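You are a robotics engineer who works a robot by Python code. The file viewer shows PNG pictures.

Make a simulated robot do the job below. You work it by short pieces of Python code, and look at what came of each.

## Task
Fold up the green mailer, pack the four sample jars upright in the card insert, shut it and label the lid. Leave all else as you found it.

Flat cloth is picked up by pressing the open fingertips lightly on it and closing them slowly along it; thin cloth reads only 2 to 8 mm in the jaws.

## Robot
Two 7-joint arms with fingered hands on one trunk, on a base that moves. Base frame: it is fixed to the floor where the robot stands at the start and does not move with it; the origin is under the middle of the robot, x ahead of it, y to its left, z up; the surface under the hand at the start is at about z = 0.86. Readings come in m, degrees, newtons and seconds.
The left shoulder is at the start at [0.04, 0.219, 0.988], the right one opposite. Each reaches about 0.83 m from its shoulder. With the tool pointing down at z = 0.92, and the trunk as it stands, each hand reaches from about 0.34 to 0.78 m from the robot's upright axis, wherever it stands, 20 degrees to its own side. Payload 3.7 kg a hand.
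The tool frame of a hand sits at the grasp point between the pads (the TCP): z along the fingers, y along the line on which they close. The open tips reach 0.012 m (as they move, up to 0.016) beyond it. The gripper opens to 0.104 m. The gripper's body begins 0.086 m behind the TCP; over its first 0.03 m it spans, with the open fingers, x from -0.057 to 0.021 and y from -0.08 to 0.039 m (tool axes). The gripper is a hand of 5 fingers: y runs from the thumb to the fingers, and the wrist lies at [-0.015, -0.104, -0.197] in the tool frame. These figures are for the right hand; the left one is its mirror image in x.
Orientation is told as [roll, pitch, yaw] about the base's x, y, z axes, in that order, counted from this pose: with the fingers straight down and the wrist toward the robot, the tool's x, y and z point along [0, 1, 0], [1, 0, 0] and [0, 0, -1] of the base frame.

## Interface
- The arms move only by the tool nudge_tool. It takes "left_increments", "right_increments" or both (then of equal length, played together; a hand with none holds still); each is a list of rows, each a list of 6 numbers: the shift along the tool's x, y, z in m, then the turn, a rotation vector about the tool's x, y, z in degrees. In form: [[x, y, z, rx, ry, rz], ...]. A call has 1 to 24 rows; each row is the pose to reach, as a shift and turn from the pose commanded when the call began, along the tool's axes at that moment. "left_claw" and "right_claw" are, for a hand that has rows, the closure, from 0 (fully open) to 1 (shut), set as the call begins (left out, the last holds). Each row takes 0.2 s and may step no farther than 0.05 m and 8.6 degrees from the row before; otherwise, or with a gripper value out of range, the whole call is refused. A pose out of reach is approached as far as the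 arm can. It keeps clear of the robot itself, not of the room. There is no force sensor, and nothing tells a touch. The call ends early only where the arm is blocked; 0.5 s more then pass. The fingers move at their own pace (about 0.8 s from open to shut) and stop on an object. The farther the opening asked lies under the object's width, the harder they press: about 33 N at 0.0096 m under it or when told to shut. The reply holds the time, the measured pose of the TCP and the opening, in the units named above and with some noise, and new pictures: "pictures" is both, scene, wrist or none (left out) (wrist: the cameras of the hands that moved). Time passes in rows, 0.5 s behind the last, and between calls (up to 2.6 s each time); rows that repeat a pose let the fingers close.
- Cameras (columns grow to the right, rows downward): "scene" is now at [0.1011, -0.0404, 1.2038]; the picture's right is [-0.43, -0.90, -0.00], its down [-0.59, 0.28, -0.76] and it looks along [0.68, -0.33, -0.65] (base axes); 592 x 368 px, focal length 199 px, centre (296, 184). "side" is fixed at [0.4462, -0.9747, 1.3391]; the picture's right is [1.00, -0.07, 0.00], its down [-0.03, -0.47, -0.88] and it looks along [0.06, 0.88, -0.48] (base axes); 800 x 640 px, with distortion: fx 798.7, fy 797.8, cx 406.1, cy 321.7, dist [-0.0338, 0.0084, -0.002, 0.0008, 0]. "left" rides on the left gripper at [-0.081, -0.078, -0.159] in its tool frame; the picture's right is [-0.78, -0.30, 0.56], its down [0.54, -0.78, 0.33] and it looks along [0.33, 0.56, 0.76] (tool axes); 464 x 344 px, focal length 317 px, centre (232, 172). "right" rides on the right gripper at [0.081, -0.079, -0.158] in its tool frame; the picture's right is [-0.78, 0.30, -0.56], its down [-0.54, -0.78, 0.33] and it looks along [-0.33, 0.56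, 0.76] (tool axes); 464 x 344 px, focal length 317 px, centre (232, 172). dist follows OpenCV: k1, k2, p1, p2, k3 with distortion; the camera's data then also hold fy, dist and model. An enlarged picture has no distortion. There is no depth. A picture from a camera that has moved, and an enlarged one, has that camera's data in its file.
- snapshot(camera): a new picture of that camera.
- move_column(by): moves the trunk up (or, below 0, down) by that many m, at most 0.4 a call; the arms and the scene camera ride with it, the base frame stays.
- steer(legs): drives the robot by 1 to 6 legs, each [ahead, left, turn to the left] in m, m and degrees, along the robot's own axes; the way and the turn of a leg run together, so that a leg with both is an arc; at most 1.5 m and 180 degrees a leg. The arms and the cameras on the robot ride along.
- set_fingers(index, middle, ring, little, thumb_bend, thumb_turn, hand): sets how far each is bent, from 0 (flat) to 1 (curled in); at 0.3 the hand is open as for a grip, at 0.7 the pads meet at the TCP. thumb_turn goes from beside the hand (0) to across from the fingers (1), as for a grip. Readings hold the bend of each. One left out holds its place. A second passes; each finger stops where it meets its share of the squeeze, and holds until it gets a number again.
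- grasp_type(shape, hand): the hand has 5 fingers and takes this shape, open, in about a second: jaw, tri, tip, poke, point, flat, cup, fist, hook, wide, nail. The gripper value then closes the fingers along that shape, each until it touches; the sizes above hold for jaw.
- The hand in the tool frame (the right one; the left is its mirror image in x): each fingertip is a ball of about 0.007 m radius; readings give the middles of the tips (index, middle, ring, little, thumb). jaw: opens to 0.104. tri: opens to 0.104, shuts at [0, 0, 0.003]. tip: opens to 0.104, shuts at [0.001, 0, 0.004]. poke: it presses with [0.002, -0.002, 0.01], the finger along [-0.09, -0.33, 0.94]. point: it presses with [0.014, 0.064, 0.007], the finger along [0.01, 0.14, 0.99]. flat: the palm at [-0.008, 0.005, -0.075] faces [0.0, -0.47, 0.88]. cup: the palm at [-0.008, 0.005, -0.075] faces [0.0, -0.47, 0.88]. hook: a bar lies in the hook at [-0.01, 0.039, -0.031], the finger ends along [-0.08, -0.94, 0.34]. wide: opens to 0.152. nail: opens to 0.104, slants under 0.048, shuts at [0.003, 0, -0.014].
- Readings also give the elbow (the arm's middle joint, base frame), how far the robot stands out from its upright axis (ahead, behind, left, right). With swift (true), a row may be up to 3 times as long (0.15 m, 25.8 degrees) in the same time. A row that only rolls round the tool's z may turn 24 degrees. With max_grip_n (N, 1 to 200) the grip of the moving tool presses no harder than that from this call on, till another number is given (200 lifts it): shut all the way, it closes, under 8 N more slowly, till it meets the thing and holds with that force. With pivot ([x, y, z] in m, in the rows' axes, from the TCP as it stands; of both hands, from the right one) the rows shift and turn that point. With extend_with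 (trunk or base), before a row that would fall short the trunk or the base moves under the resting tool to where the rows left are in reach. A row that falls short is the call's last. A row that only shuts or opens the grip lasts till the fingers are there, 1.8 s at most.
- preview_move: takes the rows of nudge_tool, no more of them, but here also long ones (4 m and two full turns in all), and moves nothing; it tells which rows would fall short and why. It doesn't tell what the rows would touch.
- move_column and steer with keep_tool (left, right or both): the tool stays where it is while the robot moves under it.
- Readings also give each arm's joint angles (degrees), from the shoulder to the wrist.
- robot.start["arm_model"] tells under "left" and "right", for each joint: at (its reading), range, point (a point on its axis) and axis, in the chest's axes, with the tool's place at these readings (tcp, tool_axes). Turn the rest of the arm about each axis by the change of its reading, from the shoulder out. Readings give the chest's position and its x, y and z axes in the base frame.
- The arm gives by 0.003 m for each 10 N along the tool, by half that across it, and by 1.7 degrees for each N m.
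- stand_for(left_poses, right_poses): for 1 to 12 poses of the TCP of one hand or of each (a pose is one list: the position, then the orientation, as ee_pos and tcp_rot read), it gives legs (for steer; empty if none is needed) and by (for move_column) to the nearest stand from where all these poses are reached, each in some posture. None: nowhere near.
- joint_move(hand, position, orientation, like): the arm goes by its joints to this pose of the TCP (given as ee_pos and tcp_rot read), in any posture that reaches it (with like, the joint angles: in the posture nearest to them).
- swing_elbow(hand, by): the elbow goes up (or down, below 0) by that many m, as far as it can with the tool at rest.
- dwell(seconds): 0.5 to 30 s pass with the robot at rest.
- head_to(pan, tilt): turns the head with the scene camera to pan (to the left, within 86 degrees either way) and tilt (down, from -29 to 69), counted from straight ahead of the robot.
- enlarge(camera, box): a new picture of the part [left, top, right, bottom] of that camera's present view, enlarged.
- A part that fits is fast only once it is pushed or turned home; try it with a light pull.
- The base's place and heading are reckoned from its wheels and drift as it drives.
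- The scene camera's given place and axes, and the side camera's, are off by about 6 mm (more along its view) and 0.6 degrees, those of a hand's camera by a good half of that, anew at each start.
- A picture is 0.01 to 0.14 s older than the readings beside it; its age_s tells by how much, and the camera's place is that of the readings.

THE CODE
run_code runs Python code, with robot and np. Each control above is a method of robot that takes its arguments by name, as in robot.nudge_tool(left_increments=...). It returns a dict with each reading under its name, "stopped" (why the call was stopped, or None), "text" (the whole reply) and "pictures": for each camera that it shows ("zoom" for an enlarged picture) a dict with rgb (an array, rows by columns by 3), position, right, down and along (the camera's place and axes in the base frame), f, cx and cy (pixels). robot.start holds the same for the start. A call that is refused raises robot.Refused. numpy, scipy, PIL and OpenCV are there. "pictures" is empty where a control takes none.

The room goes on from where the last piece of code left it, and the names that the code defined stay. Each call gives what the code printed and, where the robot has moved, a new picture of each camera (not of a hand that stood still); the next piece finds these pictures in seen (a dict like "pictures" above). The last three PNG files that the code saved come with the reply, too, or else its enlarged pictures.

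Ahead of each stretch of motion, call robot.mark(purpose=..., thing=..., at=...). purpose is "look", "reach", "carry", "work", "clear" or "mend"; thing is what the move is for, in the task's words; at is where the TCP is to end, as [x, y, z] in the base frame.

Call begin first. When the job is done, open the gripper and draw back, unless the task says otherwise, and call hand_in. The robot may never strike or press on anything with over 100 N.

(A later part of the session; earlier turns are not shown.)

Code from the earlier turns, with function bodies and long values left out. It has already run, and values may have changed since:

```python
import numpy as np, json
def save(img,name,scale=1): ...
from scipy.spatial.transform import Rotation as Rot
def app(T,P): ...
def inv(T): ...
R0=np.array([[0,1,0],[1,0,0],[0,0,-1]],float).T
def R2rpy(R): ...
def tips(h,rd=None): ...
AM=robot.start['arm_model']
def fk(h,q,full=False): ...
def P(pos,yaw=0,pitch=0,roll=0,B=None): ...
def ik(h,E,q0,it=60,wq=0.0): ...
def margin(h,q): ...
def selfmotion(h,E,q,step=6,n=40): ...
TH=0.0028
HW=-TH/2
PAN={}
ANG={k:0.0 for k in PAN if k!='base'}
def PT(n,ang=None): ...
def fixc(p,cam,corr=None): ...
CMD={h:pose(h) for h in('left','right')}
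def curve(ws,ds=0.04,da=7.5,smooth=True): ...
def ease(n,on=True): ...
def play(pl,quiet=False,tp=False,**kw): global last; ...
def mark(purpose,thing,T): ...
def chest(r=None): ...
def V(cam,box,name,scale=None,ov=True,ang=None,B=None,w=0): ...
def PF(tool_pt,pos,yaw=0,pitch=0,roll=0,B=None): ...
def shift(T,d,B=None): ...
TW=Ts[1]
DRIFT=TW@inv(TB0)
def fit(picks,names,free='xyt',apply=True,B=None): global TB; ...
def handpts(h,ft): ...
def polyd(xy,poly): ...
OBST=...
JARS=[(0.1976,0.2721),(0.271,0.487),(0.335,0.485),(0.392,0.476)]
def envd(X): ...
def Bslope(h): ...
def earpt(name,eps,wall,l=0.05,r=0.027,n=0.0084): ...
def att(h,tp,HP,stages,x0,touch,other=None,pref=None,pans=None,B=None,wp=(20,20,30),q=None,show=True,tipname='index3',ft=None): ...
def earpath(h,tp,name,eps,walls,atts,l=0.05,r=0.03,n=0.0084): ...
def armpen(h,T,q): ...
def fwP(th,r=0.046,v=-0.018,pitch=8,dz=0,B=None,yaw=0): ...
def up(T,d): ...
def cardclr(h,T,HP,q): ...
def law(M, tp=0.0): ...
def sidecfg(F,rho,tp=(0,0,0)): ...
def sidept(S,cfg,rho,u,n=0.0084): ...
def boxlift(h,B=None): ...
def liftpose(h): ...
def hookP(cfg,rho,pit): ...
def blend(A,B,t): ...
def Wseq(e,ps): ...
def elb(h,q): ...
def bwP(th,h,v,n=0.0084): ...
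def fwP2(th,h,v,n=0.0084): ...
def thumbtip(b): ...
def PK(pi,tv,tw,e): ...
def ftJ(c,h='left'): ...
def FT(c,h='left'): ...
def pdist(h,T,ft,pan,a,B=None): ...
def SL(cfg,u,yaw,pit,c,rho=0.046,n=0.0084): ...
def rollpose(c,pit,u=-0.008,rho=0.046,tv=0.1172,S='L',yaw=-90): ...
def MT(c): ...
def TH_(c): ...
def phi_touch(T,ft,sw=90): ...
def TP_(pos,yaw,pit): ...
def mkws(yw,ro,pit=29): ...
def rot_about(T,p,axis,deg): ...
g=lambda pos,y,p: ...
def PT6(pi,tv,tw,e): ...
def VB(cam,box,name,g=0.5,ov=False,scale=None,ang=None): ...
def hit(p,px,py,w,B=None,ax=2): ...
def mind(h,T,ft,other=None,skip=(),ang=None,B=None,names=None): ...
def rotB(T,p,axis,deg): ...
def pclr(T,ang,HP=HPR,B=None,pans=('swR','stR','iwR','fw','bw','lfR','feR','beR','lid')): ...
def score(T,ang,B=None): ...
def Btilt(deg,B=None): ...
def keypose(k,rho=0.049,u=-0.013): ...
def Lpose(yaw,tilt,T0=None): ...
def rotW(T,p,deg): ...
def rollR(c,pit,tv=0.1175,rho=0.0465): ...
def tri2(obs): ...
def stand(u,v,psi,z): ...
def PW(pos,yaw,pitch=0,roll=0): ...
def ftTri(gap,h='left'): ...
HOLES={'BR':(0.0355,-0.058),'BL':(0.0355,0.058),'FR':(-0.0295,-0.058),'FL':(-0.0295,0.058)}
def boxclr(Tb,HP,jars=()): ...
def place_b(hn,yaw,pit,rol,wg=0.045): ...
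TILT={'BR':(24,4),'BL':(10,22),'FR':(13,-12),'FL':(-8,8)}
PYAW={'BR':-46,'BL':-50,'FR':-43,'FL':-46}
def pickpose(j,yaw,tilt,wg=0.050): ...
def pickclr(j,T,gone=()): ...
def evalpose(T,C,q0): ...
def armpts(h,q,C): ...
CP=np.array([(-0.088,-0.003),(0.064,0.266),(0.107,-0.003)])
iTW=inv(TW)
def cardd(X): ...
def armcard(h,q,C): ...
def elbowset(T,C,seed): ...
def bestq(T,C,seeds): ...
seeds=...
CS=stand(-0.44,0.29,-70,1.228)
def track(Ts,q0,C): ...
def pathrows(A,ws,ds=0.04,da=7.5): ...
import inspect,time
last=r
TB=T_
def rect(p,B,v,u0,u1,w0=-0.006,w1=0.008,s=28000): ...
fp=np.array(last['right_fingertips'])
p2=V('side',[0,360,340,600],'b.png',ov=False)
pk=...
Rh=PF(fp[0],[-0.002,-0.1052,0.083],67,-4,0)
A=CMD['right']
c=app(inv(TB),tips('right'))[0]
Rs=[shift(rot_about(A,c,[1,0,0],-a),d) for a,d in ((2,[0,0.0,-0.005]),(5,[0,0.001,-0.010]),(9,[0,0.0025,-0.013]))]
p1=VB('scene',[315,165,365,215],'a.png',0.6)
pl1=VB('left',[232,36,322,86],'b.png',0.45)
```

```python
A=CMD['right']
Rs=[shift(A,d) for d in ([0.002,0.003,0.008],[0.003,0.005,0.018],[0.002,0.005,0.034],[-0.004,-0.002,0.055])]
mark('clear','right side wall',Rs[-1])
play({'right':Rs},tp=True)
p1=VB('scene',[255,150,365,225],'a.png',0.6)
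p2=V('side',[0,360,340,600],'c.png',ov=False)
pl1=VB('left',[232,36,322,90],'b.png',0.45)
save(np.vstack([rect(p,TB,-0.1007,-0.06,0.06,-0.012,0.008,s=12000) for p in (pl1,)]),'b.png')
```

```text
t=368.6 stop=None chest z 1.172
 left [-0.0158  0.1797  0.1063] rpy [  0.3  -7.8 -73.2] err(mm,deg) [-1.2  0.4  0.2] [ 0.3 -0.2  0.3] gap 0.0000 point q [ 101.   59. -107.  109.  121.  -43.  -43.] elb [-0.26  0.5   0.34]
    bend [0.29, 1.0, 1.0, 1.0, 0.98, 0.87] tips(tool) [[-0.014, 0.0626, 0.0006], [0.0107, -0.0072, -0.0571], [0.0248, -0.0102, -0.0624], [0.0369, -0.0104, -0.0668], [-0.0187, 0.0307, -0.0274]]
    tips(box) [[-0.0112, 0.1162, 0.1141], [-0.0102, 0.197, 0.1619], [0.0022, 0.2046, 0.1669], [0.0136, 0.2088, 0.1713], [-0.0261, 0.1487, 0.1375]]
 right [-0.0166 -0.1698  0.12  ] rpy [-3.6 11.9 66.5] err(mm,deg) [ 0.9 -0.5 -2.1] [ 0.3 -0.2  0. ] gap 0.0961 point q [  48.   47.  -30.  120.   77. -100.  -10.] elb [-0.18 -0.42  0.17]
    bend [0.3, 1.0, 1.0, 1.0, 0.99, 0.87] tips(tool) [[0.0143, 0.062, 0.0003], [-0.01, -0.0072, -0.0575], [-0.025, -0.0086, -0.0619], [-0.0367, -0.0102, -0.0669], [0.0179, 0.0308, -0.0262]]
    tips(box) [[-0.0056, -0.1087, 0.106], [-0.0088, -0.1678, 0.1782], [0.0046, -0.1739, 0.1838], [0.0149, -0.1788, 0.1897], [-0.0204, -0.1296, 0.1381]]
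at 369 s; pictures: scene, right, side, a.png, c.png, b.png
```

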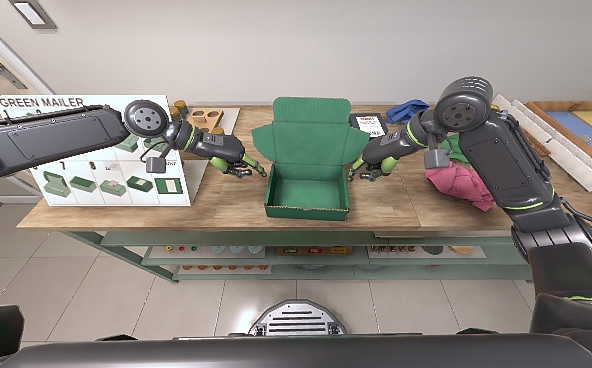

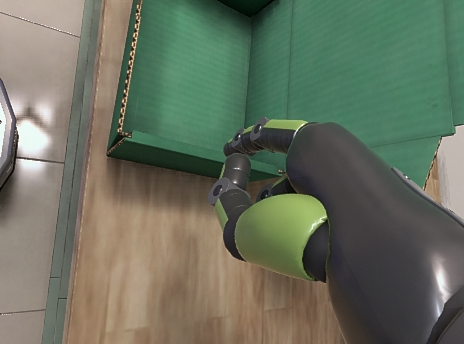

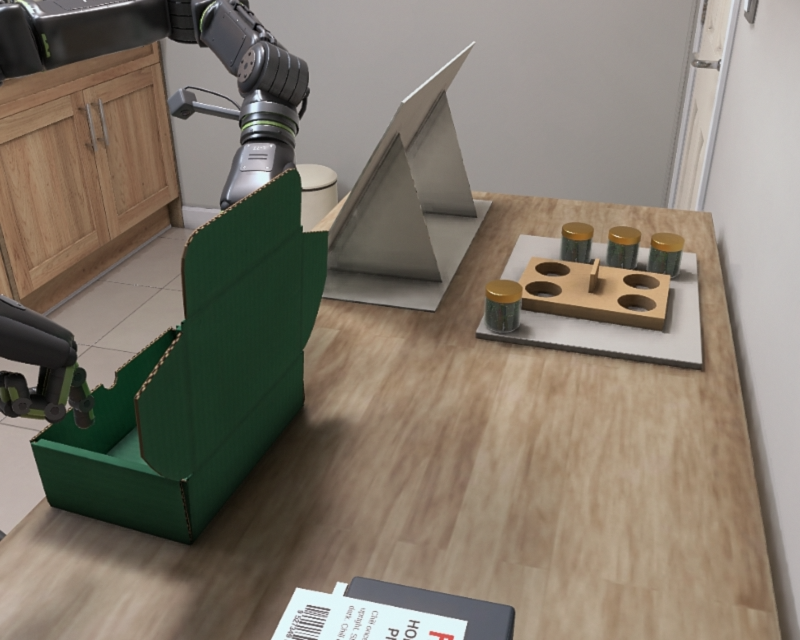

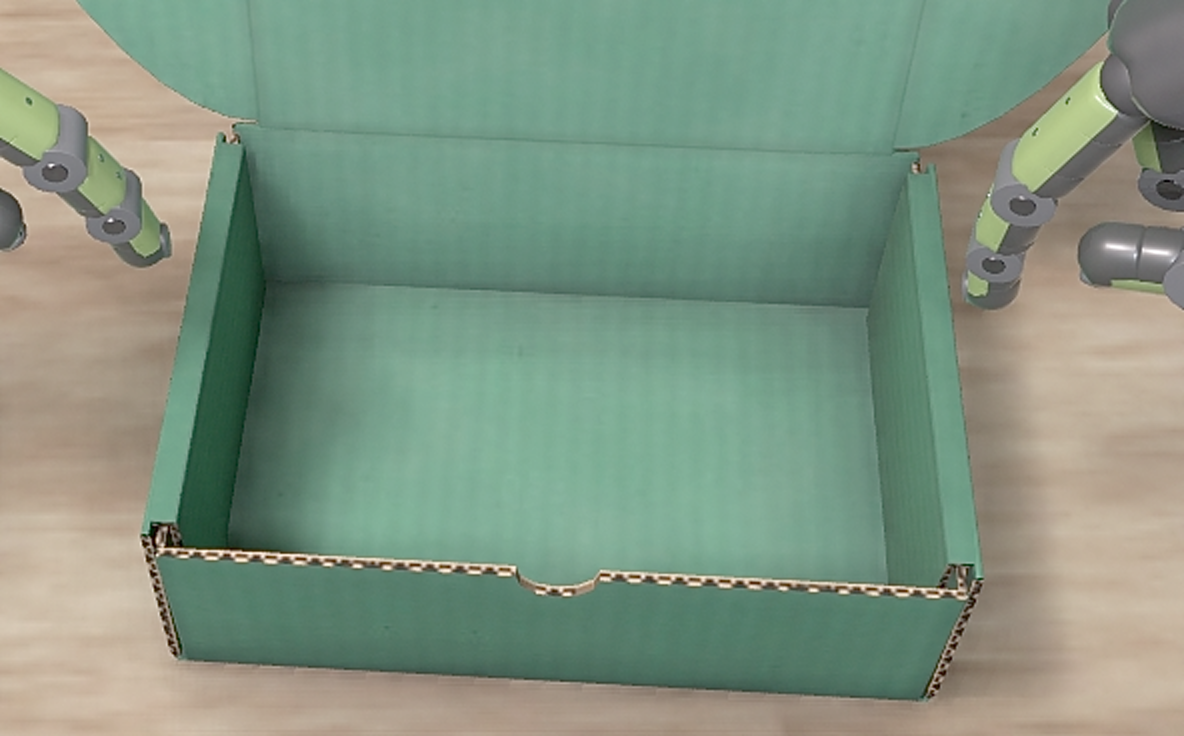

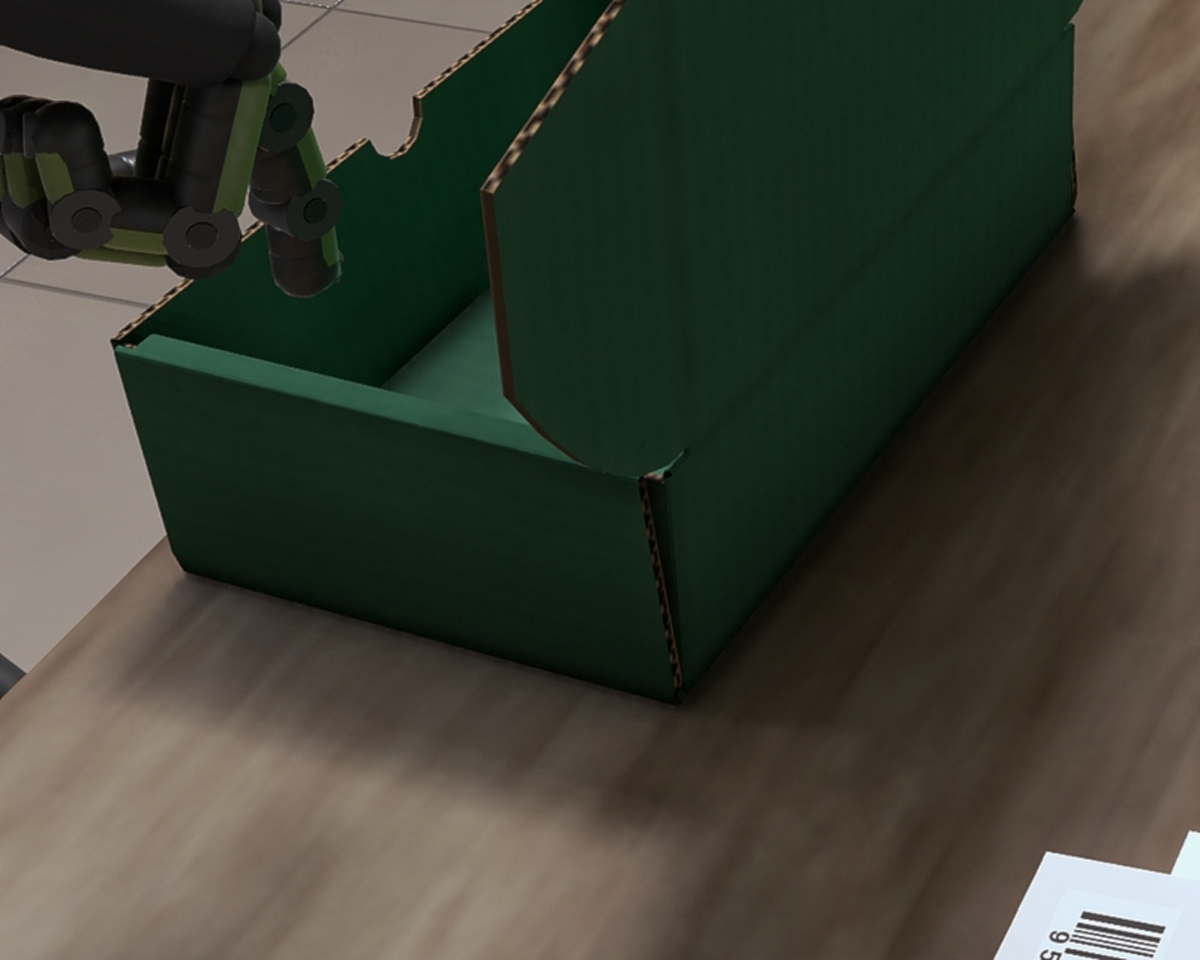

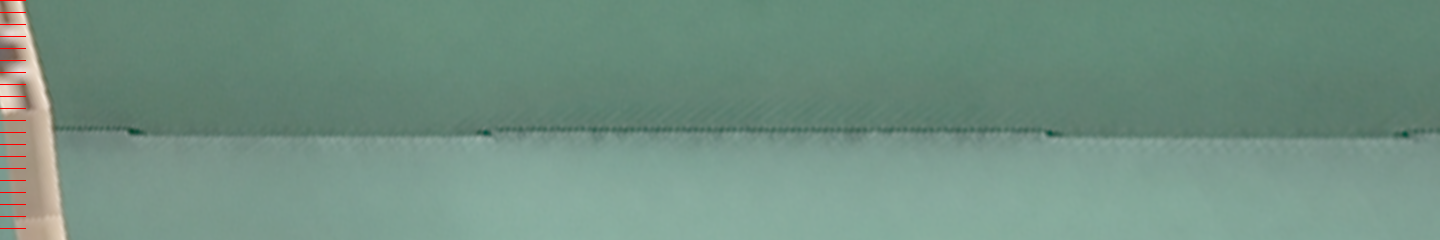

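```python
pk=[(p1,175,657,'base',-0.0725,0.1085,-0.002),(p1,930,699,'base',-0.0725,-0.1085,-0.002),(p2,678,704,'base',0.0717,-0.1088,-0.002),(p2,187,572,'base',-0.0705,-0.1088,-0.002),(p2,1074,213,'base',0.0725,0.108,-0.002)]
T_,_=fit(pk,[],'xyt',apply=True)
ANG.update(stL=96,iwL=84,stR=96,iwR=84)
PTc={n:inv(PT(n)) for n in ('fw','bw','lid','lfL','lfR','iwL','iwR','stL','stR','tuck')}
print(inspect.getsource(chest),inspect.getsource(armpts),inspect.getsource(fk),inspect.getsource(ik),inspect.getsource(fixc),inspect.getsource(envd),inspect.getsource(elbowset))
print(last['text'][-1800:])
print(np.round(inv(TW)@chest(),3),np.round(inv(TW)@CS,3),DRIFT,OBST)
```

```text
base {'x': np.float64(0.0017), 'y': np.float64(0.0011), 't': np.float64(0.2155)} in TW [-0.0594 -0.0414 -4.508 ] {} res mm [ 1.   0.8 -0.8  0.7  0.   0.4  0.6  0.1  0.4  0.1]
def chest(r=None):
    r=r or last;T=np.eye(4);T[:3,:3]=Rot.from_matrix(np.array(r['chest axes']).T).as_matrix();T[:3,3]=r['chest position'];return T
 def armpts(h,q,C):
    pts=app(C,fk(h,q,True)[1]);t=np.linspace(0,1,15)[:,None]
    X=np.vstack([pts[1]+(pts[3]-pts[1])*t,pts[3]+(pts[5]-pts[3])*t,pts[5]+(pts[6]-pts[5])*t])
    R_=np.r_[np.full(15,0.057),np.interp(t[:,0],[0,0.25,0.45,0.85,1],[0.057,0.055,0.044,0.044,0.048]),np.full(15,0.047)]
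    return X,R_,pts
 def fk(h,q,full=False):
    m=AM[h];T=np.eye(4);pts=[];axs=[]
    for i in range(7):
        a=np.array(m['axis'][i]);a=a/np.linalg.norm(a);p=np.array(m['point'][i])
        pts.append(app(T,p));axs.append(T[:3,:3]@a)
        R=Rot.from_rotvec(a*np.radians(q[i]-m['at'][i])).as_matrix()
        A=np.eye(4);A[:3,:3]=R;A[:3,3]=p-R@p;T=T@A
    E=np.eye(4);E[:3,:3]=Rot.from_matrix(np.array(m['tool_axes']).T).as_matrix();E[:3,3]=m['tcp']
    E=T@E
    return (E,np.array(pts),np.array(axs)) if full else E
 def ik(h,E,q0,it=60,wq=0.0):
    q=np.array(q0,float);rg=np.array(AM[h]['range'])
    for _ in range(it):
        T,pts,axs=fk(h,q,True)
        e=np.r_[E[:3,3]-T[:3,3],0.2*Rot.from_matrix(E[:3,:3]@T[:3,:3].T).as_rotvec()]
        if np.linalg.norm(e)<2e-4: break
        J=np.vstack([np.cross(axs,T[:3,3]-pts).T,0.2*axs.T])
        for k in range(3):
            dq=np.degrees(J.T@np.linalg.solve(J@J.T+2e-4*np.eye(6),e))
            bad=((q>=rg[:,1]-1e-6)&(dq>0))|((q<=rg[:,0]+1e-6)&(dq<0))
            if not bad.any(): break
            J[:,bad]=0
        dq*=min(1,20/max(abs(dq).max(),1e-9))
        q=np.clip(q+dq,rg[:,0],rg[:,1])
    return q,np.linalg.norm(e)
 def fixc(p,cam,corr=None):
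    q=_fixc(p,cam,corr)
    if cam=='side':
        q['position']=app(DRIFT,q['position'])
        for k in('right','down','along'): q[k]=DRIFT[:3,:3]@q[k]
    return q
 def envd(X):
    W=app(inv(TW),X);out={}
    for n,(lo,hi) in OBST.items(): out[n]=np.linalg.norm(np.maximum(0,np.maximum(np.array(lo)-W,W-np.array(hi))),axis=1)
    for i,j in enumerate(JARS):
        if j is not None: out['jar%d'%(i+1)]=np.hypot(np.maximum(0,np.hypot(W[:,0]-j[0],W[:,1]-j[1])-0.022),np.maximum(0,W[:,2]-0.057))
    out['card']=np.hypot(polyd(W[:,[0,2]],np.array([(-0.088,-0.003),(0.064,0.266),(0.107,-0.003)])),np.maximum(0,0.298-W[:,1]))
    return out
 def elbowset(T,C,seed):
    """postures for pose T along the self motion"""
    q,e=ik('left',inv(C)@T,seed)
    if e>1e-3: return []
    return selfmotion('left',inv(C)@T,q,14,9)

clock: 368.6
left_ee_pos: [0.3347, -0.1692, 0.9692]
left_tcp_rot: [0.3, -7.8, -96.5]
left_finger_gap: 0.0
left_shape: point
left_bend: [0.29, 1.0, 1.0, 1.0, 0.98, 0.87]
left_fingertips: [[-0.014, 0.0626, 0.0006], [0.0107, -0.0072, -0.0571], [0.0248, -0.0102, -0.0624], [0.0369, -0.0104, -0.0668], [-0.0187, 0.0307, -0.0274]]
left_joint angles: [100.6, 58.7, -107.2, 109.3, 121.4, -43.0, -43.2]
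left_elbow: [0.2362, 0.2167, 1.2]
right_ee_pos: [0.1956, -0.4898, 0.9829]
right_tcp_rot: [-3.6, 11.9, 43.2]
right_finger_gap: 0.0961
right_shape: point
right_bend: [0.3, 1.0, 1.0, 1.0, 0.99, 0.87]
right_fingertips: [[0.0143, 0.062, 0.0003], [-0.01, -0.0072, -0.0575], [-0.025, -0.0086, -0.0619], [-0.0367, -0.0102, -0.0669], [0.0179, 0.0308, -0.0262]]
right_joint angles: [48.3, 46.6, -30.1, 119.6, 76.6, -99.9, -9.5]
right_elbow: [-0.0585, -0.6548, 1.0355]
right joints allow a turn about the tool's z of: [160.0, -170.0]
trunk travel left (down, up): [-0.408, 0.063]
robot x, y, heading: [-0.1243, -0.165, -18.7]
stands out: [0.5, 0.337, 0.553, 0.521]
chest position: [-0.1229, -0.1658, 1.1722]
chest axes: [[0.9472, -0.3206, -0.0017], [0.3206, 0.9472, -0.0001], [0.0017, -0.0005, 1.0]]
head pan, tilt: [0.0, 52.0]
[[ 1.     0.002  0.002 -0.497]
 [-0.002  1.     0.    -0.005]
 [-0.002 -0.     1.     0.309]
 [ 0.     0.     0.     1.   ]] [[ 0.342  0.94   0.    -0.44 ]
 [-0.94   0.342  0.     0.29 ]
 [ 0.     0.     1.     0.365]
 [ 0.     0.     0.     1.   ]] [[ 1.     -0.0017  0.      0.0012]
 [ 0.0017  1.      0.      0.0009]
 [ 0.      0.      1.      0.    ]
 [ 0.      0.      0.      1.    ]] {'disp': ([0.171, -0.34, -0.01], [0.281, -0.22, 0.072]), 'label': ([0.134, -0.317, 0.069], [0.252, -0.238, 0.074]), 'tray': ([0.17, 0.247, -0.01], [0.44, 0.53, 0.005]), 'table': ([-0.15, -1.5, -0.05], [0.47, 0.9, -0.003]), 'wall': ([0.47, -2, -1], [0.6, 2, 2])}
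at 369 s; pictures: none, as the robot has not moved
```

```python
def lidd(X,B=None,ang=None,names=('lid','lfL','lfR','tuck','bw','fw','swL','swR','stL','stR')):
    o=np.full(len(X),9.)
    for n in names:
        L=app(inv((TB if B is None else B)@PT(n,ang)),X);o=np.minimum(o,np.hypot(polyd(L[:,:2],PAN[n]['poly']),np.maximum(0,abs(L[:,2]-HW)-TH/2)))
    return o
def full(h,q,C,HP):
    """clearances in mm: arm-card, arm-box, hand-card, hand-box, joint margin"""
    X,R_,pts=armpts(h,q,C);T=C@fk(h,q);H=app(T,HP[0])
    return np.round([1000*(cardd(X)-R_).min(),1000*(lidd(X)-R_).min(),1000*(cardd(H)-HP[1]).min(),1000*(lidd(H)-HP[1]).min(),margin(h,q).min()]).astype(int)
def arcpose(C0,a,l,th,s):
    t=np.radians(th*s);T=np.eye(4);T[:3,:3]=Rot.from_euler('z',t).as_matrix()
    if abs(t)>1e-9: T[:2,3]=np.array([[np.sin(t),-(1-np.cos(t))],[1-np.cos(t),np.sin(t)]])@np.array([a,l])*s/t
    else: T[:2,3]=np.array([a,l])*s
    return C0@T
def arcleg(C0,C1):
    D=inv(C0)@C1;t=np.arctan2(D[1,0],D[0,0])
    al=np.linalg.solve(np.array([[np.sin(t),-(1-np.cos(t))],[1-np.cos(t),np.sin(t)]])/t,D[:2,3]);return [float(al[0]),float(al[1]),float(np.degrees(t))]
HPL=handpts('left',last['left_fingertips']);HPR=handpts('right',last['right_fingertips'])
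C0=stand(-0.497,-0.005,0,1.228);leg=arcleg(C0,CS);print(leg)
q0=np.array(last['left_joint angles']);qr=np.array(last['right_joint angles'])
print('ride')
for s in np.linspace(0,1,8):
    C=arcpose(C0,*leg,s);print(np.round(app(inv(TW),C[:3,3]),3),full('left',q0,C,HPL),full('right',qr,C,HPR),np.round(app(inv(TW),(C@fk('left',q0))[:3,3]),3))
print('keep')
q=q0.copy();Tk=shift(CMD['left'],[0,0,0.056])
for s in np.linspace(0,1,22):
    C=arcpose(C0,*leg,s);q,e=ik('left',inv(C)@Tk,q)
    if round(s*21)%3==0: print(np.round(q),round(e,4),full('left',q,C,HPL),np.round(app(inv(TW),armpts('left',q,C)[2][3]),2))
qk=q.copy()
```

```text
[-0.13047810484614356, 0.292179080411847, -70.0]
ride
[-0.497 -0.005  0.365] [103 161 116  67  35] [526 143 445  67  15] [-0.062  0.139  0.165]
[-0.512  0.038  0.365] [104 132 106  52  35] [565 201 480  94  15] [-0.058  0.105  0.165]
[-0.519  0.083  0.365] [109 103 113  43  35] [598 259 510 107  15] [-0.061  0.07   0.165]
[-0.518  0.129  0.365] [105  69 136  48  35] [625 297 535 135  15] [-0.069  0.036  0.165]
[-0.51   0.174  0.365] [ 92  45 169  56  35] [646 326 555 171  15] [-0.084  0.005  0.165]
[-0.493  0.216  0.365] [ 73  40 207  55  35] [647 358 570 211  15] [-0.103 -0.024  0.165]
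[-0.47   0.256  0.365] [ 68  48 248  52  35] [630 392 579 253  15] [-0.127 -0.049  0.165]
[-0.44   0.29   0.365] [ 73  60 277  62  35] [608 427 584 294  15] [-0.156 -0.07   0.165]
keep
[ 100.   58. -107.  109.  122.  -43.  -44.] 0.0001 [101 157 112  64  35] [-0.28  0.48  0.39]
[ 104.   66. -111.  115.  115.  -39.  -33.] 0.0 [100 157 112  63  29] [-0.24  0.5   0.39]
[ 107.   74. -114.  121.  104.  -38.  -20.] 0.0 [100 157 112  63  23] [-0.21  0.52  0.39]
[ 110.   83. -116.  128.   92.  -39.   -6.] 0.0 [100 157 112  63  16] [-0.17  0.54  0.38]
[ 111.   92. -116.  135.   81.  -42.    7.] 0.0 [100 157 112  63   9] [-0.13  0.56  0.36]
[ 111.  102. -115.  143.   71.  -48.   18.] 0.0 [100 157 112  63   1] [-0.09  0.56  0.34]
[ 112.  110. -113.  144.   73.  -52.   19.] 0.0204 [ 58 141  90  46   0] [-0.04  0.55  0.32]
[ 114.  118. -112.  144.   78.  -57.   18.] 0.0464 [  8 123  69  25   0] [0.01 0.54 0.3 ]
at 369 s; pictures: none, as the robot has not moved
```

```python
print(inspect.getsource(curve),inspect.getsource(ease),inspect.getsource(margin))
pts=fk('left',q0,True)[1];print(np.round(pts,3),np.linalg.norm(pts[3]-pts[1]),np.linalg.norm(pts[5]-pts[3]),np.linalg.norm(pts[6]-pts[5]))
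for j4 in (20,40,70,100,130,140,144):
    qq=q0.copy();qq[3]=j4;p_=fk('left',qq,True)[1];print(j4,round(np.linalg.norm(p_[5]-p_[1]),3))
print(np.round(app(inv(TW)@CS,pts[1]),3))
print(HOLES,TILT,PYAW,JARS,seeds,CP)
for n in('lfL','tuck','lid'):
    pl_=PAN[n]['poly'];print(n,np.round(app(inv(TW)@TB@PT(n),np.c_[pl_,np.full(len(pl_),HW)]),3).tolist())
```

```text
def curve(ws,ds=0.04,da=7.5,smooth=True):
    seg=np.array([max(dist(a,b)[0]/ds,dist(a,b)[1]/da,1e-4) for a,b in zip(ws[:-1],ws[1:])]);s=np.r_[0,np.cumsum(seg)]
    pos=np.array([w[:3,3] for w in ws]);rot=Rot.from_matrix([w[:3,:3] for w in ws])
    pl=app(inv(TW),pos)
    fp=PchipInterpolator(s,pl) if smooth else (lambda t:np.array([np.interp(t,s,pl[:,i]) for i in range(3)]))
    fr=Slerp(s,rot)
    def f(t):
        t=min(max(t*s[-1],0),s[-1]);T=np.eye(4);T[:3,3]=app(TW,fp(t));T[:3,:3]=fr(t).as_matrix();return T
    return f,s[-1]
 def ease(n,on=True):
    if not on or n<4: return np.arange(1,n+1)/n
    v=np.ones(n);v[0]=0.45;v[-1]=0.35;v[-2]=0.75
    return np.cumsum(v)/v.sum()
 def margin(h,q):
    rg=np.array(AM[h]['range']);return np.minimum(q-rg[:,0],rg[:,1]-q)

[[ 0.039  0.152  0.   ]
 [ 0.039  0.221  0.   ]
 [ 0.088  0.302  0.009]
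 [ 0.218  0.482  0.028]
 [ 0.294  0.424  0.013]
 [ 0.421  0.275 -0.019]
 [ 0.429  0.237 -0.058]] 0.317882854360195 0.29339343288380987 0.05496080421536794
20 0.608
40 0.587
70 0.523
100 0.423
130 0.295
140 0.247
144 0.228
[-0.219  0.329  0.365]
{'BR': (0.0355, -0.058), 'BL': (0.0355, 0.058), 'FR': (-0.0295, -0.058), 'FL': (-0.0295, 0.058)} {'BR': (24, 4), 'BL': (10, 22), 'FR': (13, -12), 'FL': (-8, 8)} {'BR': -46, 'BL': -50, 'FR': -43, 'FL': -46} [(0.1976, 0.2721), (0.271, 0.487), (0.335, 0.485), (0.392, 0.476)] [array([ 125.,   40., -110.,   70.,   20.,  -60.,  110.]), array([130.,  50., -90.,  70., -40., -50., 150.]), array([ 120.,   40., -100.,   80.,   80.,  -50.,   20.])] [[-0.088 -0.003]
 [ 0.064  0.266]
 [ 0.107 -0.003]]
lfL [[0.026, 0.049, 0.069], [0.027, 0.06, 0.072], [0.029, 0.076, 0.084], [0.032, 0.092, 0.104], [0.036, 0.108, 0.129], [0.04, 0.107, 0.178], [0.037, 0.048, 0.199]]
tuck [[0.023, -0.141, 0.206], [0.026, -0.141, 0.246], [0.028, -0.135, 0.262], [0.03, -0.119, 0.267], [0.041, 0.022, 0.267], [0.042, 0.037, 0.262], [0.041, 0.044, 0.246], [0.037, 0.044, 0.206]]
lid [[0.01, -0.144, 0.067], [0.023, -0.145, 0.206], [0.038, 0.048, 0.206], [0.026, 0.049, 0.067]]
at 369 s; pictures: none, as the robot has not moved
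```

```python
gx,gy=np.meshgrid(np.linspace(-0.0635,0.0635,9),np.linspace(-0.0935,0.0935,13))
INSP=np.vstack([np.c_[gx.ravel(),gy.ravel(),np.full(gx.size,z)] for z in (0.016,0.035)])
def jarpts(Tp,j):
    a=np.linspace(0,2*np.pi,12,endpoint=False)
    W=np.vstack([np.c_[j[0]+0.022*np.cos(a),j[1]+0.022*np.sin(a),np.full(12,w)] for w in (0.005,0.03,0.057)])
    return app(inv(Tp)@TW,W)
def jard(X,jars):
    W=app(iTW,X);o=np.full(len(X),9.)
    for j in jars: o=np.minimum(o,np.hypot(np.maximum(0,np.hypot(W[:,0]-j[0],W[:,1]-j[1])-0.022),np.maximum(0,W[:,2]-0.057)))
    return o
def sim(A,ws,q,C,HP,load=None,jars=(),show=True,ds=0.045,da=7.8,h='left'):
    rows=pathrows(A,ws,ds,da);out=[];q=np.array(q,float);iC=inv(C)
    for T in rows:
        qp=q.copy();q,e=ik(h,iC@T,q);f=full(h,q,C,HP);H=app(T,HP[0])
        hj=1000*(jard(H,jars)-HP[1]).min() if len(jars) else 999
        if load is not None:
            Lp=app(T,load);lc=[1000*cardd(Lp).min(),1000*lidd(Lp).min(),1000*jard(Lp,jars).min() if len(jars) else 999]
        else: lc=[999]*3
        out.append(np.r_[f,hj,lc,1000*e,abs(q-qp).max(),q])
        if show: print(np.round(app(iTW,T[:3,3]),3),'q',np.round(q).astype(int),'armC,armB,hC,hB,mg',f,'hJ %d'%hj,'ld',np.round(lc).astype(int),'e%.0f dq%.0f'%(1000*e,abs(q-qp).max()))
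    return rows,np.array(out),q
HPT=handpts('left',ftTri(0.053));HPI=handpts('left',ftTri(0.035))
Tr=CS@fk('left',q0)
Ip=PW([0.300,0.375,0.04],-4.5);Ih=shift(Ip,[0,0,0.05],B=TW)
print(np.round(R2rpy((iTW@Tr)[:3,:3]),1))
rows,o,qi=sim(Tr,[PW([-0.08,0.0,0.29],-110),PW([0.12,0.17,0.29],-55),PW([0.27,0.34,0.17],-12),Ih,Ip],q0,CS,HPI,jars=JARS)
```

```text
[   0.5   -7.9 -148. ]
[-0.151 -0.065  0.18 ] q [ 104   60 -108  111  119  -43  -37] armC,armB,hC,hB,mg [ 78  71 280  75  33] hJ 411 ld [999 999 999] e0 dq6
[-0.139 -0.054  0.215] q [ 112   63 -110  115  115  -46  -24] armC,armB,hC,hB,mg [ 89  91 281 106  29] hJ 426 ld [999 999 999] e0 dq13
[-0.125 -0.041  0.246] q [ 119   66 -110  118  112  -50  -13] armC,armB,hC,hB,mg [ 97 114 279 117  26] hJ 434 ld [999 999 999] e0 dq11
[-0.11  -0.027  0.271] q [ 124   69 -110  120  109  -55   -4] armC,armB,hC,hB,mg [101 133 279 113  24] hJ 429 ld [999 999 999] e0 dq10
[-0.092 -0.011  0.287] q [ 129   72 -110  122  106  -61    5] armC,armB,hC,hB,mg [100 147 276 104  22] hJ 418 ld [999 999 999] e0 dq8
[-0.074  0.006  0.29 ] q [ 132   76 -111  124  102  -65   12] armC,armB,hC,hB,mg [ 93 151 264  91  20] hJ 400 ld [999 999 999] e0 dq7
[-0.051  0.025  0.29 ] q [ 134   81 -111  126   99  -69   17] armC,armB,hC,hB,mg [ 79 153 246  75  18] hJ 377 ld [999 999 999] e0 dq5
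[-0.025  0.046  0.29 ] q [ 136   87 -110  128   95  -74   21] armC,armB,hC,hB,mg [ 62 157 227  53  16] hJ 352 ld [999 999 999] e0 dq6
[0.004 0.069 0.29 ] q [ 138   93 -109  129   92  -80   23] armC,armB,hC,hB,mg [ 41 164 201  30  15] hJ 327 ld [999 999 999] e0 dq6
[0.034 0.094 0.29 ] q [ 140   98 -107  128   90  -85   24] armC,armB,hC,hB,mg [ 19 176 172  34  16] hJ 302 ld [999 999 999] e0 dq6
[0.064 0.119 0.29 ] q [ 140  103 -105  127   86  -90   25] armC,armB,hC,hB,mg [ -2 191 145  58  17] hJ 278 ld [999 999 999] e0 dq5
[0.094 0.145 0.29 ] q [ 141  107 -102  126   83  -95   25] armC,armB,hC,hB,mg [-17 209 123  95  18] hJ 258 ld [999 999 999] e0 dq4
[0.121 0.171 0.29 ] q [ 141  110 -100  124   79  -99   25] armC,armB,hC,hB,mg [-26 228 106 133  16] hJ 243 ld [999 999 999] e0 dq4
[0.149 0.2   0.284] q [ 141  113  -98  122   75 -101   25] armC,armB,hC,hB,mg [-28 247  94 162  14] hJ 225 ld [999 999 999] e0 dq4
[0.177 0.231 0.269] q [ 140  118  -97  120   69 -101   23] armC,armB,hC,hB,mg [-24 264  92 192  14] hJ 203 ld [999 999 999] e0 dq5
[0.204 0.263 0.248] q [139 122 -97 117  64 -99  22] armC,armB,hC,hB,mg [-18 277 100 222  16] hJ 180 ld [999 999 999] e0 dq6
[0.231 0.293 0.222] q [138 126 -98 114  58 -96  22] armC,armB,hC,hB,mg [-17 283 118 244  19] hJ 154 ld [999 999 999] e0 dq6
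[0.254 0.321 0.194] q [ 137  129 -100  110   53  -92   23] armC,armB,hC,hB,mg [-22 290 110 247  18] hJ 132 ld [999 999 999] e0 dq5
[0.273 0.343 0.165] q [ 137  131 -102  107   48  -88   26] armC,armB,hC,hB,mg [-30 295 100 247  16] hJ 118 ld [999 999 999] e0 dq5
[0.291 0.365 0.129] q [ 138  134 -106  102   45  -82   25] armC,armB,hC,hB,mg [-45 304  94 250  13] hJ 109 ld [999 999 999] e0 dq6
[0.3   0.375 0.088] q [ 139  136 -111   98   41  -77   27] armC,armB,hC,hB,mg [-47 299  89 246  11] hJ 79 ld [999 999 999] e0 dq6
[0.3   0.375 0.056] q [ 140  138 -115   96   39  -72   28] armC,armB,hC,hB,mg [-49 290  84 237   9] hJ 57 ld [999 999 999] e0 dq5
[0.3   0.375 0.04 ] q [ 141  139 -117   95   38  -70   28] armC,armB,hC,hB,mg [-49 287  81 235   8] hJ 48 ld [999 999 999] e0 dq2
at 369 s; pictures: none, as the robot has not moved
```

```python
def fam(T,seed,C,HP,n=25,st=10):
    q,e=ik('left',inv(C)@T,seed)
    if e>1e-3: print('no ik',e);return []
    qs=selfmotion('left',inv(C)@T,q,n,st);qs=sorted(qs,key=lambda q:q[0])
    for q in qs[::2]: print(np.round(q).astype(int),np.round(app(iTW,armpts('left',q,C)[2][3]),2),full('left',q,C,HP))
    return qs
print('pick');fam(Ip,[33,116,-91,95,42,-18,101],CS,HPI)
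Ipl=P([0.003,0,0.037],-90)
print('place');fam(Ipl,[95,63,-122,114,47,-36,54],CS,HPI);
```

```text
pick
[  2 117 -77  95   3 -12 154] [0.05 0.43 0.49] [ 58 287  81 235  18]
[ 20 116 -85  95  31 -15 118] [0.04 0.47 0.48] [ 53 287  81 235  31]
[ 49 116 -98  95  49 -24  87] [0.02 0.52 0.44] [ 40 287  81 235  31]
[  86  121 -113   95   53  -39   63] [-0.01  0.56  0.37] [  4 287  81 235  26]
[ 122  132 -118   95   45  -59   41] [-0.04  0.57  0.25] [-45 287  81 235  15]
[ 155  144 -113   95   30  -77   16] [-0.06  0.49  0.14] [-53 284  81 235   3]
place
[ 10  20   3 118  34 -91 -13] [-0.09  0.3   0.08] [-14  22 201  16  24]
[ 12   6  13 118  25 -98 -27] [-0.16  0.26  0.06] [ 40  22 201  16  17]
[  16   -7   22  118   14 -103  -41] [-0.21  0.22  0.07] [107  22 201  16  12]
[ 36  65 -51 118  50 -54  26] [0.08 0.33 0.25] [-54  22 201  16  26]
[ 65  69 -88 118  50 -44  38] [0.09 0.31 0.31] [-15  22 201  16  26]
[  95   66 -124  118   46  -35   51] [0.1  0.29 0.37] [ 38  22 201  16  23]
at 369 s; pictures: none, as the robot has not moved
```

```python
qp,_=ik('left',inv(CS)@Ip,[20,116,-85,95,31,-15,118])
print('carry')
ws=[shift(Ip,[0,0,0.07],B=TW),PW([0.21,0.27,0.22],-35),PW([0.09,0.11,0.325],-72),P([0.0,0.0,0.31],-90),P([0.003,0,0.15],-90),Ipl]
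rows,o,qe=sim(Ip,ws,qp,CS,HPI,load=INSP,jars=JARS)
print('joint path')
qh,_=ik('left',inv(CS)@shift(Ip,[0,0,0.12],B=TW),qp)
for t in np.linspace(0,1,13):
    q=q0+(qh-q0)*t;print(np.round(app(iTW,(CS@fk('left',q))[:3,3]),3),np.round(q),full('left',q,CS,HPI))
```

```text
carry
[0.3   0.375 0.062] q [ 16 119 -82  97  34 -13 117] armC,armB,hC,hB,mg [ 63 292  85 239  28] hJ 61 ld [ 98 281  23] e0 dq4
[0.3   0.375 0.106] q [  9 126 -78  99  40  -8 116] armC,armB,hC,hB,mg [ 85 305  92 252  21] hJ 86 ld [105 271  27] e0 dq7
[0.292 0.366 0.139] q [  8 132 -77 101  39  -1 113] armC,armB,hC,hB,mg [ 98 313 101 258  15] hJ 115 ld [ 97 262  53] e0 dq7
[0.27  0.34  0.168] q [  8 138 -75 106  37   2 111] armC,armB,hC,hB,mg [101 301 103 250   9] hJ 119 ld [ 74 236  76] e0 dq6
[0.24  0.306 0.194] q [  7 144 -72 112  35   5 110] armC,armB,hC,hB,mg [ 97 282 101 241   3] hJ 128 ld [ 47 203 102] e0 dq6
[0.212 0.273 0.218] q [ 12 147 -67 116  -6   7 146] armC,armB,hC,hB,mg [ 97 268 102 229   0] hJ 150 ld [ 33 170 126] e0 dq41
[0.189 0.243 0.243] q [ 20 147 -61 118 -37  15 172] armC,armB,hC,hB,mg [108 265  92 199   0] hJ 176 ld [ 30 140 151] e2 dq31
[0.167 0.212 0.271] q [ 24 147 -54 118 -40  23 172] armC,armB,hC,hB,mg [127 257  96 174   0] hJ 207 ld [ 35 115 179] e3 dq7
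[0.144 0.18  0.296] q [ 25 147 -46 118 -40  28 172] armC,armB,hC,hB,mg [151 245 111 155   0] hJ 241 ld [ 48  98 205] e1 dq8
[0.12  0.148 0.316] q [ 24 146 -39 118 -39  32 171] armC,armB,hC,hB,mg [174 234 136 120   1] hJ 272 ld [ 68  58 227] e0 dq8
[0.095 0.115 0.325] q [ 21 144 -31 118 -38  34 169] armC,armB,hC,hB,mg [193 220 162  87   3] hJ 297 ld [ 92  29 242] e0 dq7
[0.063 0.08  0.325] q [ 16 143 -23 119 -37  33 171] armC,armB,hC,hB,mg [210 199 192  57   1] hJ 322 ld [120  22 256] e0 dq8
[0.023 0.039 0.323] q [  8 146 -14 120 -33  29 172] armC,armB,hC,hB,mg [236 180 235  44   0] hJ 357 ld [158  20 281] e0 dq9
[-0.017 -0.001  0.32 ] q [  1 147  -5 119 -31  27 172] armC,armB,hC,hB,mg [235 168 275  57   0] hJ 395 ld [203  17 313] e6 dq9
[-0.048 -0.03   0.315] q [ -6 147   2 117 -31  26 172] armC,armB,hC,hB,mg [233 164 295  77   0] hJ 424 ld [240  19 339] e8 dq8
[-0.059 -0.041  0.31 ] q [ -9 147   6 117 -32  26 172] armC,armB,hC,hB,mg [232 162 304  86   0] hJ 433 ld [256  31 347] e3 dq4
[-0.059 -0.042  0.284] q [-12 147   5 119 -34  21 172] armC,armB,hC,hB,mg [231 138 287  70   0] hJ 419 ld [254  28 331] e4 dq5
[-0.058 -0.042  0.234] q [-18 147   2 121 -37  12 172] armC,armB,hC,hB,mg [227  92 256  39   0] hJ 394 ld [251  22 305] e6 dq9
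[-0.057 -0.042  0.178] q [-27 147   1 122 -40   2 172] armC,armB,hC,hB,mg [217  44 227  22   0] hJ 372 ld [249  17 282] e9 dq10
[-0.056 -0.042  0.13 ] q [-36 147   0 121 -43  -6 172] armC,armB,hC,hB,mg [197  17 211  16   0] hJ 350 ld [247  12 271] e12 dq9
[-0.056 -0.042  0.086] q [-45 147   1 118 -45 -12 172] armC,armB,hC,hB,mg [183   9 202  10   0] hJ 321 ld [245   8 269] e15 dq9
[-0.056 -0.042  0.053] q [-52 147   5 119 -16 -19 142] armC,armB,hC,hB,mg [179  23 203  17   0] hJ 302 ld [243   5 269] e0 dq30
[-0.056 -0.042  0.037] q [-55 147   6 118 -16 -20 142] armC,armB,hC,hB,mg [175  22 201  16   0] hJ 294 ld [243   4 269] e0 dq3
joint path
[-0.156 -0.07   0.165] [ 101.   59. -107.  109.  121.  -43.  -43.] [ 73  60 277  62  35]
[-0.116 -0.059  0.125] [  92.   65. -105.  109.  115.  -39.  -30.] [ 44   6 250   8  35]
[-0.074 -0.038  0.085] [  84.   72. -102.  108.  109.  -36.  -17.] [ 21 -37 208 -35  36]
[-0.029 -0.006  0.048] [ 75.  78. -99. 107. 104. -32.  -4.] [ -1 -41 166 -30  37]
[0.017 0.037 0.016] [ 67.  84. -97. 106.  98. -28.   9.] [-11  -9 119 -11  38]
[ 0.064  0.089 -0.007] [ 59.  91. -94. 106.  92. -25.  22.] [-10  38  72   7  38]
[ 0.109  0.146 -0.018] [ 50.  97. -91. 105.  86. -21.  35.] [-3 95 34 35 39]
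[ 0.153  0.206 -0.016] [ 42. 104. -89. 104.  80. -18.  48.] [  6 152  25  85  40]
[0.192 0.262 0.001] [ 33. 110. -86. 103.  74. -14.  61.] [ 20 203  41 135  37]
[0.227 0.311 0.031] [ 25. 116. -84. 103.  68. -10.  74.] [ 38 245  57 181  31]
[0.257 0.348 0.07 ] [ 17. 123. -81. 102.  62.  -7.  87.] [ 61 280  73 221  24]
[0.282 0.37  0.115] [  8. 129. -78. 101.  56.  -3. 100.] [ 86 306  90 253  18]
[0.3   0.375 0.16 ] [ -0. 136. -76. 100.  50.   1. 113.] [113 323 115 276  11]
at 369 s; pictures: none, as the robot has not moved
```

```python
def skew(a): return np.array([[0,-a[2],a[1]],[a[2],0,-a[0]],[-a[1],a[0],0.]])
KIN={}
for h in('left','right'):
    m=AM[h];ax=np.array(m['axis'],float);ax/=np.linalg.norm(ax,axis=1)[:,None]
    KIN[h]=dict(ax=ax,pt=np.array(m['point'],float),K=[skew(a) for a in ax],K2=[skew(a)@skew(a) for a in ax],at=np.array(m['at'],float),E=Rot.from_matrix(np.array(m['tool_axes']).T).as_matrix(),tcp=np.array(m['tcp'],float),rg=np.array(m['range'],float))
def fkB(q,h='left'):
    k=KIN[h];N=len(q);R=np.tile(np.eye(3),(N,1,1));t=np.zeros((N,3));P_=np.empty((N,7,3));A_=np.empty((N,7,3));th=np.radians(q-k['at'])
    s,c=np.sin(th),1-np.cos(th)
    for i in range(7):
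        P_[:,i]=R@k['pt'][i]+t;A_[:,i]=R@k['ax'][i]
        R=R@(np.eye(3)+s[:,i,None,None]*k['K'][i]+c[:,i,None,None]*k['K2'][i]);t=P_[:,i]-R@k['pt'][i]
    return R@k['E'],R@k['tcp']+t,P_,A_
def ikB(Rt,pt,q,it=3,h='left'):
    rg=KIN[h]['rg']
    for _ in range(it+1):
        R,p,P_,A_=fkB(q,h);D=Rt@R.transpose(0,2,1)
        e=np.c_[pt-p,0.1*(D[:,2,1]-D[:,1,2]),0.1*(D[:,0,2]-D[:,2,0]),0.1*(D[:,1,0]-D[:,0,1])]
        if _==it: break
        J=np.concatenate([np.cross(A_,p[:,None]-P_),0.2*A_],2)
        dq=np.degrees((J@np.linalg.solve(J.transpose(0,2,1)@J+2e-4*np.eye(6),e[...,None]))[...,0])
        dq*=np.minimum(1,25/np.maximum(abs(dq).max(1),1e-9))[:,None];q=np.clip(q+dq,rg[:,0],rg[:,1])
    return q,np.linalg.norm(e,axis=1),P_
def segd2(x,y,a,b):
    dx,dy=b[0]-a[0],b[1]-a[1];t=np.clip(((x-a[0])*dx+(y-a[1])*dy)/(dx*dx+dy*dy),0,1);return np.hypot(x-a[0]-t*dx,y-a[1]-t*dy)
def cardW(W):
    u,w=W[...,0],W[...,2]
    d=np.minimum(segd2(u,w,CP[0],CP[1]),segd2(u,w,CP[1],CP[2]))
    ins=((u-CP[0][0])*(CP[1][1]-CP[0][1])>(w-CP[0][1])*(CP[1][0]-CP[0][0]))&((u-CP[2][0])*(CP[1][1]-CP[2][1])<(w-CP[2][1])*(CP[1][0]-CP[2][0]))
    dv=0.298-W[...,1]
    return np.where(ins,np.where(dv>0,dv,-np.minimum(d,-dv)),np.hypot(d,np.maximum(0,dv)))
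def boxsd(L,lo,hi):
    c=(np.array(lo)+hi)/2;r=(np.array(hi)-lo)/2;d=abs(L-c)-r
    return np.linalg.norm(np.maximum(d,0),axis=-1)+np.minimum(d.max(-1),0)
def setbox():
    global MB,ML
    MB=inv(inv(TW)@TB);ML=inv(inv(TW)@TB@PT('lid'))
def lidW(W):
    L=W@ML[:3,:3].T+ML[:3,3]
    return np.minimum(boxsd(L,[0.0717,-0.104,-0.003],[0.342,0.104,0.0]),boxsd(L,[0.16,-0.156,-0.003],[0.273,0.156,0.0]))
def trayW(W):
    L=W@MB[:3,:3].T+MB[:3,3];return boxsd(L,[-0.079,-0.11,-0.003],[0.079,0.11,0.069])
def jarW(W,jars):
    o=np.full(W.shape[:-1],9.)
    for j in jars: o=np.minimum(o,np.hypot(np.maximum(0,np.hypot(W[...,0]-j[0],W[...,1]-j[1])-0.022),np.maximum(0,W[...,2]-0.057)))
    return o
setbox()
def RotB(yaw,pit,rol):
    return Rot.from_euler('xyz',np.c_[rol.ravel(),-pit.ravel(),yaw.ravel()],degrees=True).as_matrix().reshape(*yaw.shape,3,3)@R0
from scipy.special import comb
def bez(Cp,K):
    n=Cp.shape[1]-1;t=np.linspace(0,1,K)[:,None];B=comb(n,np.arange(n+1))*t**np.arange(n+1)*(1-t)**(n-np.arange(n+1));return np.einsum('kc,ncd->nkd',B,Cp)
def ctrl(x,A,B_):
    """A,B_: [u,v,w,yaw,pitch,roll] in TW of the two hover poses; x: 10 numbers"""
    N=len(x);A=np.array(A,float);B_=np.array(B_,float);Cp=np.empty((N,6,6));Cp[:,0]=A;Cp[:,1]=A;Cp[:,4]=B_;Cp[:,5]=B_
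    Cp[:,1,2]+=abs(x[:,0]);Cp[:,4,2]+=abs(x[:,1]);Cp[:,2]=A+(B_-A)*0.33;Cp[:,3]=A+(B_-A)*0.67
    Cp[:,2,:3]+=x[:,2:5];Cp[:,3,:3]+=x[:,5:8];Cp[:,2,3]+=x[:,8]*200;Cp[:,3,3]+=x[:,9]*200
    return Cp
tA=np.linspace(0,1,7)
def armB(Pw):
    X=np.concatenate([Pw[:,1,None]+(Pw[:,3]-Pw[:,1])[:,None]*tA[2:,None],Pw[:,3,None]+(Pw[:,5]-Pw[:,3])[:,None]*np.linspace(0.08,1,11)[:,None],Pw[:,6,None]],1)
    return X,np.r_[np.full(5,0.057),np.interp(np.linspace(0.08,1,11),[0,0.25,0.45,0.85,1],[0.057,0.055,0.044,0.044,0.048]),0.047]
def evalB(S,q0,CW,HS,load,jars,nfree,ret=False):
    """S: [N,K,6] poses in TW; nfree: slice of rows where the hand and the load must be clear of tray and jars"""
    N,K,_=S.shape;Rw=RotB(S[...,3],S[...,4],S[...,5]);pw=S[...,:3];iC=inv(CW)
    Rc=iC[:3,:3]@Rw;pc=pw@iC[:3,:3].T+iC[:3,3];q=np.tile(q0,(N,1)) if np.ndim(q0)==1 else q0.copy();Q=np.empty((N,K,7));E=np.empty((N,K));PP=np.empty((N,K,7,3))
    for k in range(K): q,E[:,k],PP[:,k]=ikB(Rc[:,k],pc[:,k],q,3);Q[:,k]=q
    Pw=(PP@CW[:3,:3].T+CW[:3,3]).reshape(N*K,7,3);X,R_=armB(Pw)
    aC=(cardW(X)-R_).min(1).reshape(N,K);aL=(np.minimum(lidW(X),trayW(X))-R_).min(1).reshape(N,K)
    f=(slice(None),nfree);H=np.einsum('nkij,pj->nkpi',Rw[f],HS[0])+pw[f][:,:,None]
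    hC=(np.minimum(np.minimum(cardW(H),lidW(H)),np.minimum(trayW(H),jarW(H,jars)))-HS[1]).min(2)
    if load is not None:
        L=np.einsum('nkij,pj->nkpi',Rw[f],load)+pw[f][:,:,None]
        hC=np.minimum(hC,np.minimum(np.minimum(cardW(L),lidW(L)),np.minimum(trayW(L),jarW(L,jars))).min(2))
    rg=KIN['left']['rg'];mg=np.minimum(Q-rg[:,0],rg[:,1]-Q).min(2)
    dp=np.linalg.norm(np.diff(pw,axis=1),axis=2);da=np.linalg.norm(np.diff(S[...,3:],axis=1),axis=2);st=np.maximum(dp/0.045,da/7.8)
    dq=abs(np.diff(Q,axis=1)).max(2);rate=dq/np.maximum(st,0.3)
    need=np.full(hC.shape[1],0.022);need[:3]=[0.006,0.010,0.016];need[-3:]=[0.016,0.010,0.006]
    pen=lambda a:np.maximum(0,a).max(1)+np.maximum(0,a).mean(1)
    cost=st.sum(1)+0.03*dq.sum(1)+pen(0.032-aC)*700+pen(0.02-aL)*700+pen(need-hC)*900+pen(12-mg)*0.8+pen(E-0.0005)*2000+pen(rate-16)*0.5+pen(Q[...,3]-132)*0.5+pen(25-Q[...,3])*0.5+pen(15-abs(Q[...,5]))*0.4+np.maximum(0,0.045-aC[:,-1])*150
    if ret: return dict(cost=cost[0],rows=st.sum(),aC=aC.min(),aL=aL.min(),hC=hC.min(),hCm=hC[0,3:-3].min(),mg=mg.min(),E=E.max(),rate=rate.max(),j4=Q[0,:,3].max(),j6=abs(Q[0,:,5]).min(),q=Q[0,-1],Q=Q[0],S=S[0])
    return cost
def mkS(x,A0,A,B_,B0,K=22):
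    Cp=ctrl(x,A,B_);S=bez(Cp,K);N=len(x)
    pre=np.array([np.array(A0)+(np.array(A)-A0)*t for t in (0,0.5)]);post=np.array([np.array(B_)+(np.array(B0)-B_)*t for t in (0.35,0.7,1)])
    return np.concatenate([np.tile(pre,(N,1,1)),S,np.tile(post,(N,1,1))],1)
def cem(A0,A,B_,B0,q0,CW,HS,load,jars,x0=None,sd=None,it=12,N=70,seed=0):
    rng=np.random.default_rng(seed);mu=np.zeros(10) if x0 is None else np.array(x0,float);sd=np.r_[0.08,0.1,np.full(6,0.12),0.15,0.15] if sd is None else np.full(10,sd);bx,bc=mu.copy(),1e9
    for _ in range(it):
        x=mu+sd*rng.standard_normal((N,10));x[0]=bx
        c=evalB(mkS(x,A0,A,B_,B0),q0,CW,HS,load,jars,slice(2,-3));o=np.argsort(c)[:N//6]
        if c[o[0]]<bc: bc,bx=c[o[0]],x[o[0]].copy()
        mu=x[o].mean(0);sd=0.6*sd+0.55*x[o].std(0)
    r=evalB(mkS(bx[None],A0,A,B_,B0),q0,CW,HS,load,jars,slice(2,-3),True);r['x']=bx;return r
def showr(n,r): print('%-7s cost %.1f rows %.1f aC %.0f aL %.0f hC %.0f/%.0f mg %.0f E %.1f rate %.0f J4 %.0f J6 %.0f top %.2f q'%(n,r['cost'],r['rows'],1e3*r['aC'],1e3*r['aL'],1e3*r['hC'],1e3*r['hCm'],r['mg'],1e3*r['E'],r['rate'],r['j4'],r['j6'],r['S'][:,2].max()),np.round(r['q']).astype(int))
def thin(HP,d=0.012):
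    keep=[]
    for i in np.argsort(-HP[1]):
        if all(np.linalg.norm(HP[0][i]-HP[0][k])>max(d,HP[1][k]*0.7) for k in keep): keep.append(i)
    return HP[0][keep],HP[1][keep]+0.001
HSI=thin(HPI);HSJ=thin(HPT);print(len(HSI[0]))
def six(T):
    W=inv(TW)@T;e=Rot.from_matrix(W[:3,:3]@R0.T).as_euler('xyz',degrees=True);return np.r_[W[:3,3],e[2],-e[1],e[0]]
def unsix(s): return PW(s[:3],s[3],s[4],s[5])
print(six(Ip),six(Ipl),six(pickpose(3,48,(24,4))))
e=[(x,y) for x in (-0.0635,0.0635) for y in np.linspace(-0.0935,0.0935,7)]+[(x,y) for y in (-0.0935,0.0935) for x in np.linspace(-0.032,0.032,3)]
INSS=np.array([(x,y,z) for x,y in e for z in (0.016,0.035)])
t0=time.time()
up=lambda s,d:np.array(s)+[0,0,d,0,0,0]
r=cem(six(Ip),up(six(Ip),0.07),up(six(Ipl),0.085),six(Ipl),np.array([49,116,-98,95,49,-24,87.]),inv(TW)@CS,HSI,INSS,JARS);showr('ins',r);print(time.time()-t0,np.round(r['x'],2))
```

```text
59
[ 0.3    0.375  0.04  -4.5   -0.     0.   ] [ -0.0564  -0.0417   0.037  -94.508   -0.       0.    ] [ 0.3913  0.475   0.0527 48.     24.      4.    ]
ins     cost 42.3 rows 23.3 aC 40 aL 22 hC 11/30 mg 0 E 0.2 rate 21 J4 123 J6 19 top 0.37 q [-66 124  31 118  35 -25  73]
2.938171625137329 [-0.03 -0.32  0.16 -0.21  0.4  -0.23 -0.15  0.21  0.11 -0.23]
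at 369 s; pictures: none, as the robot has not moved
```

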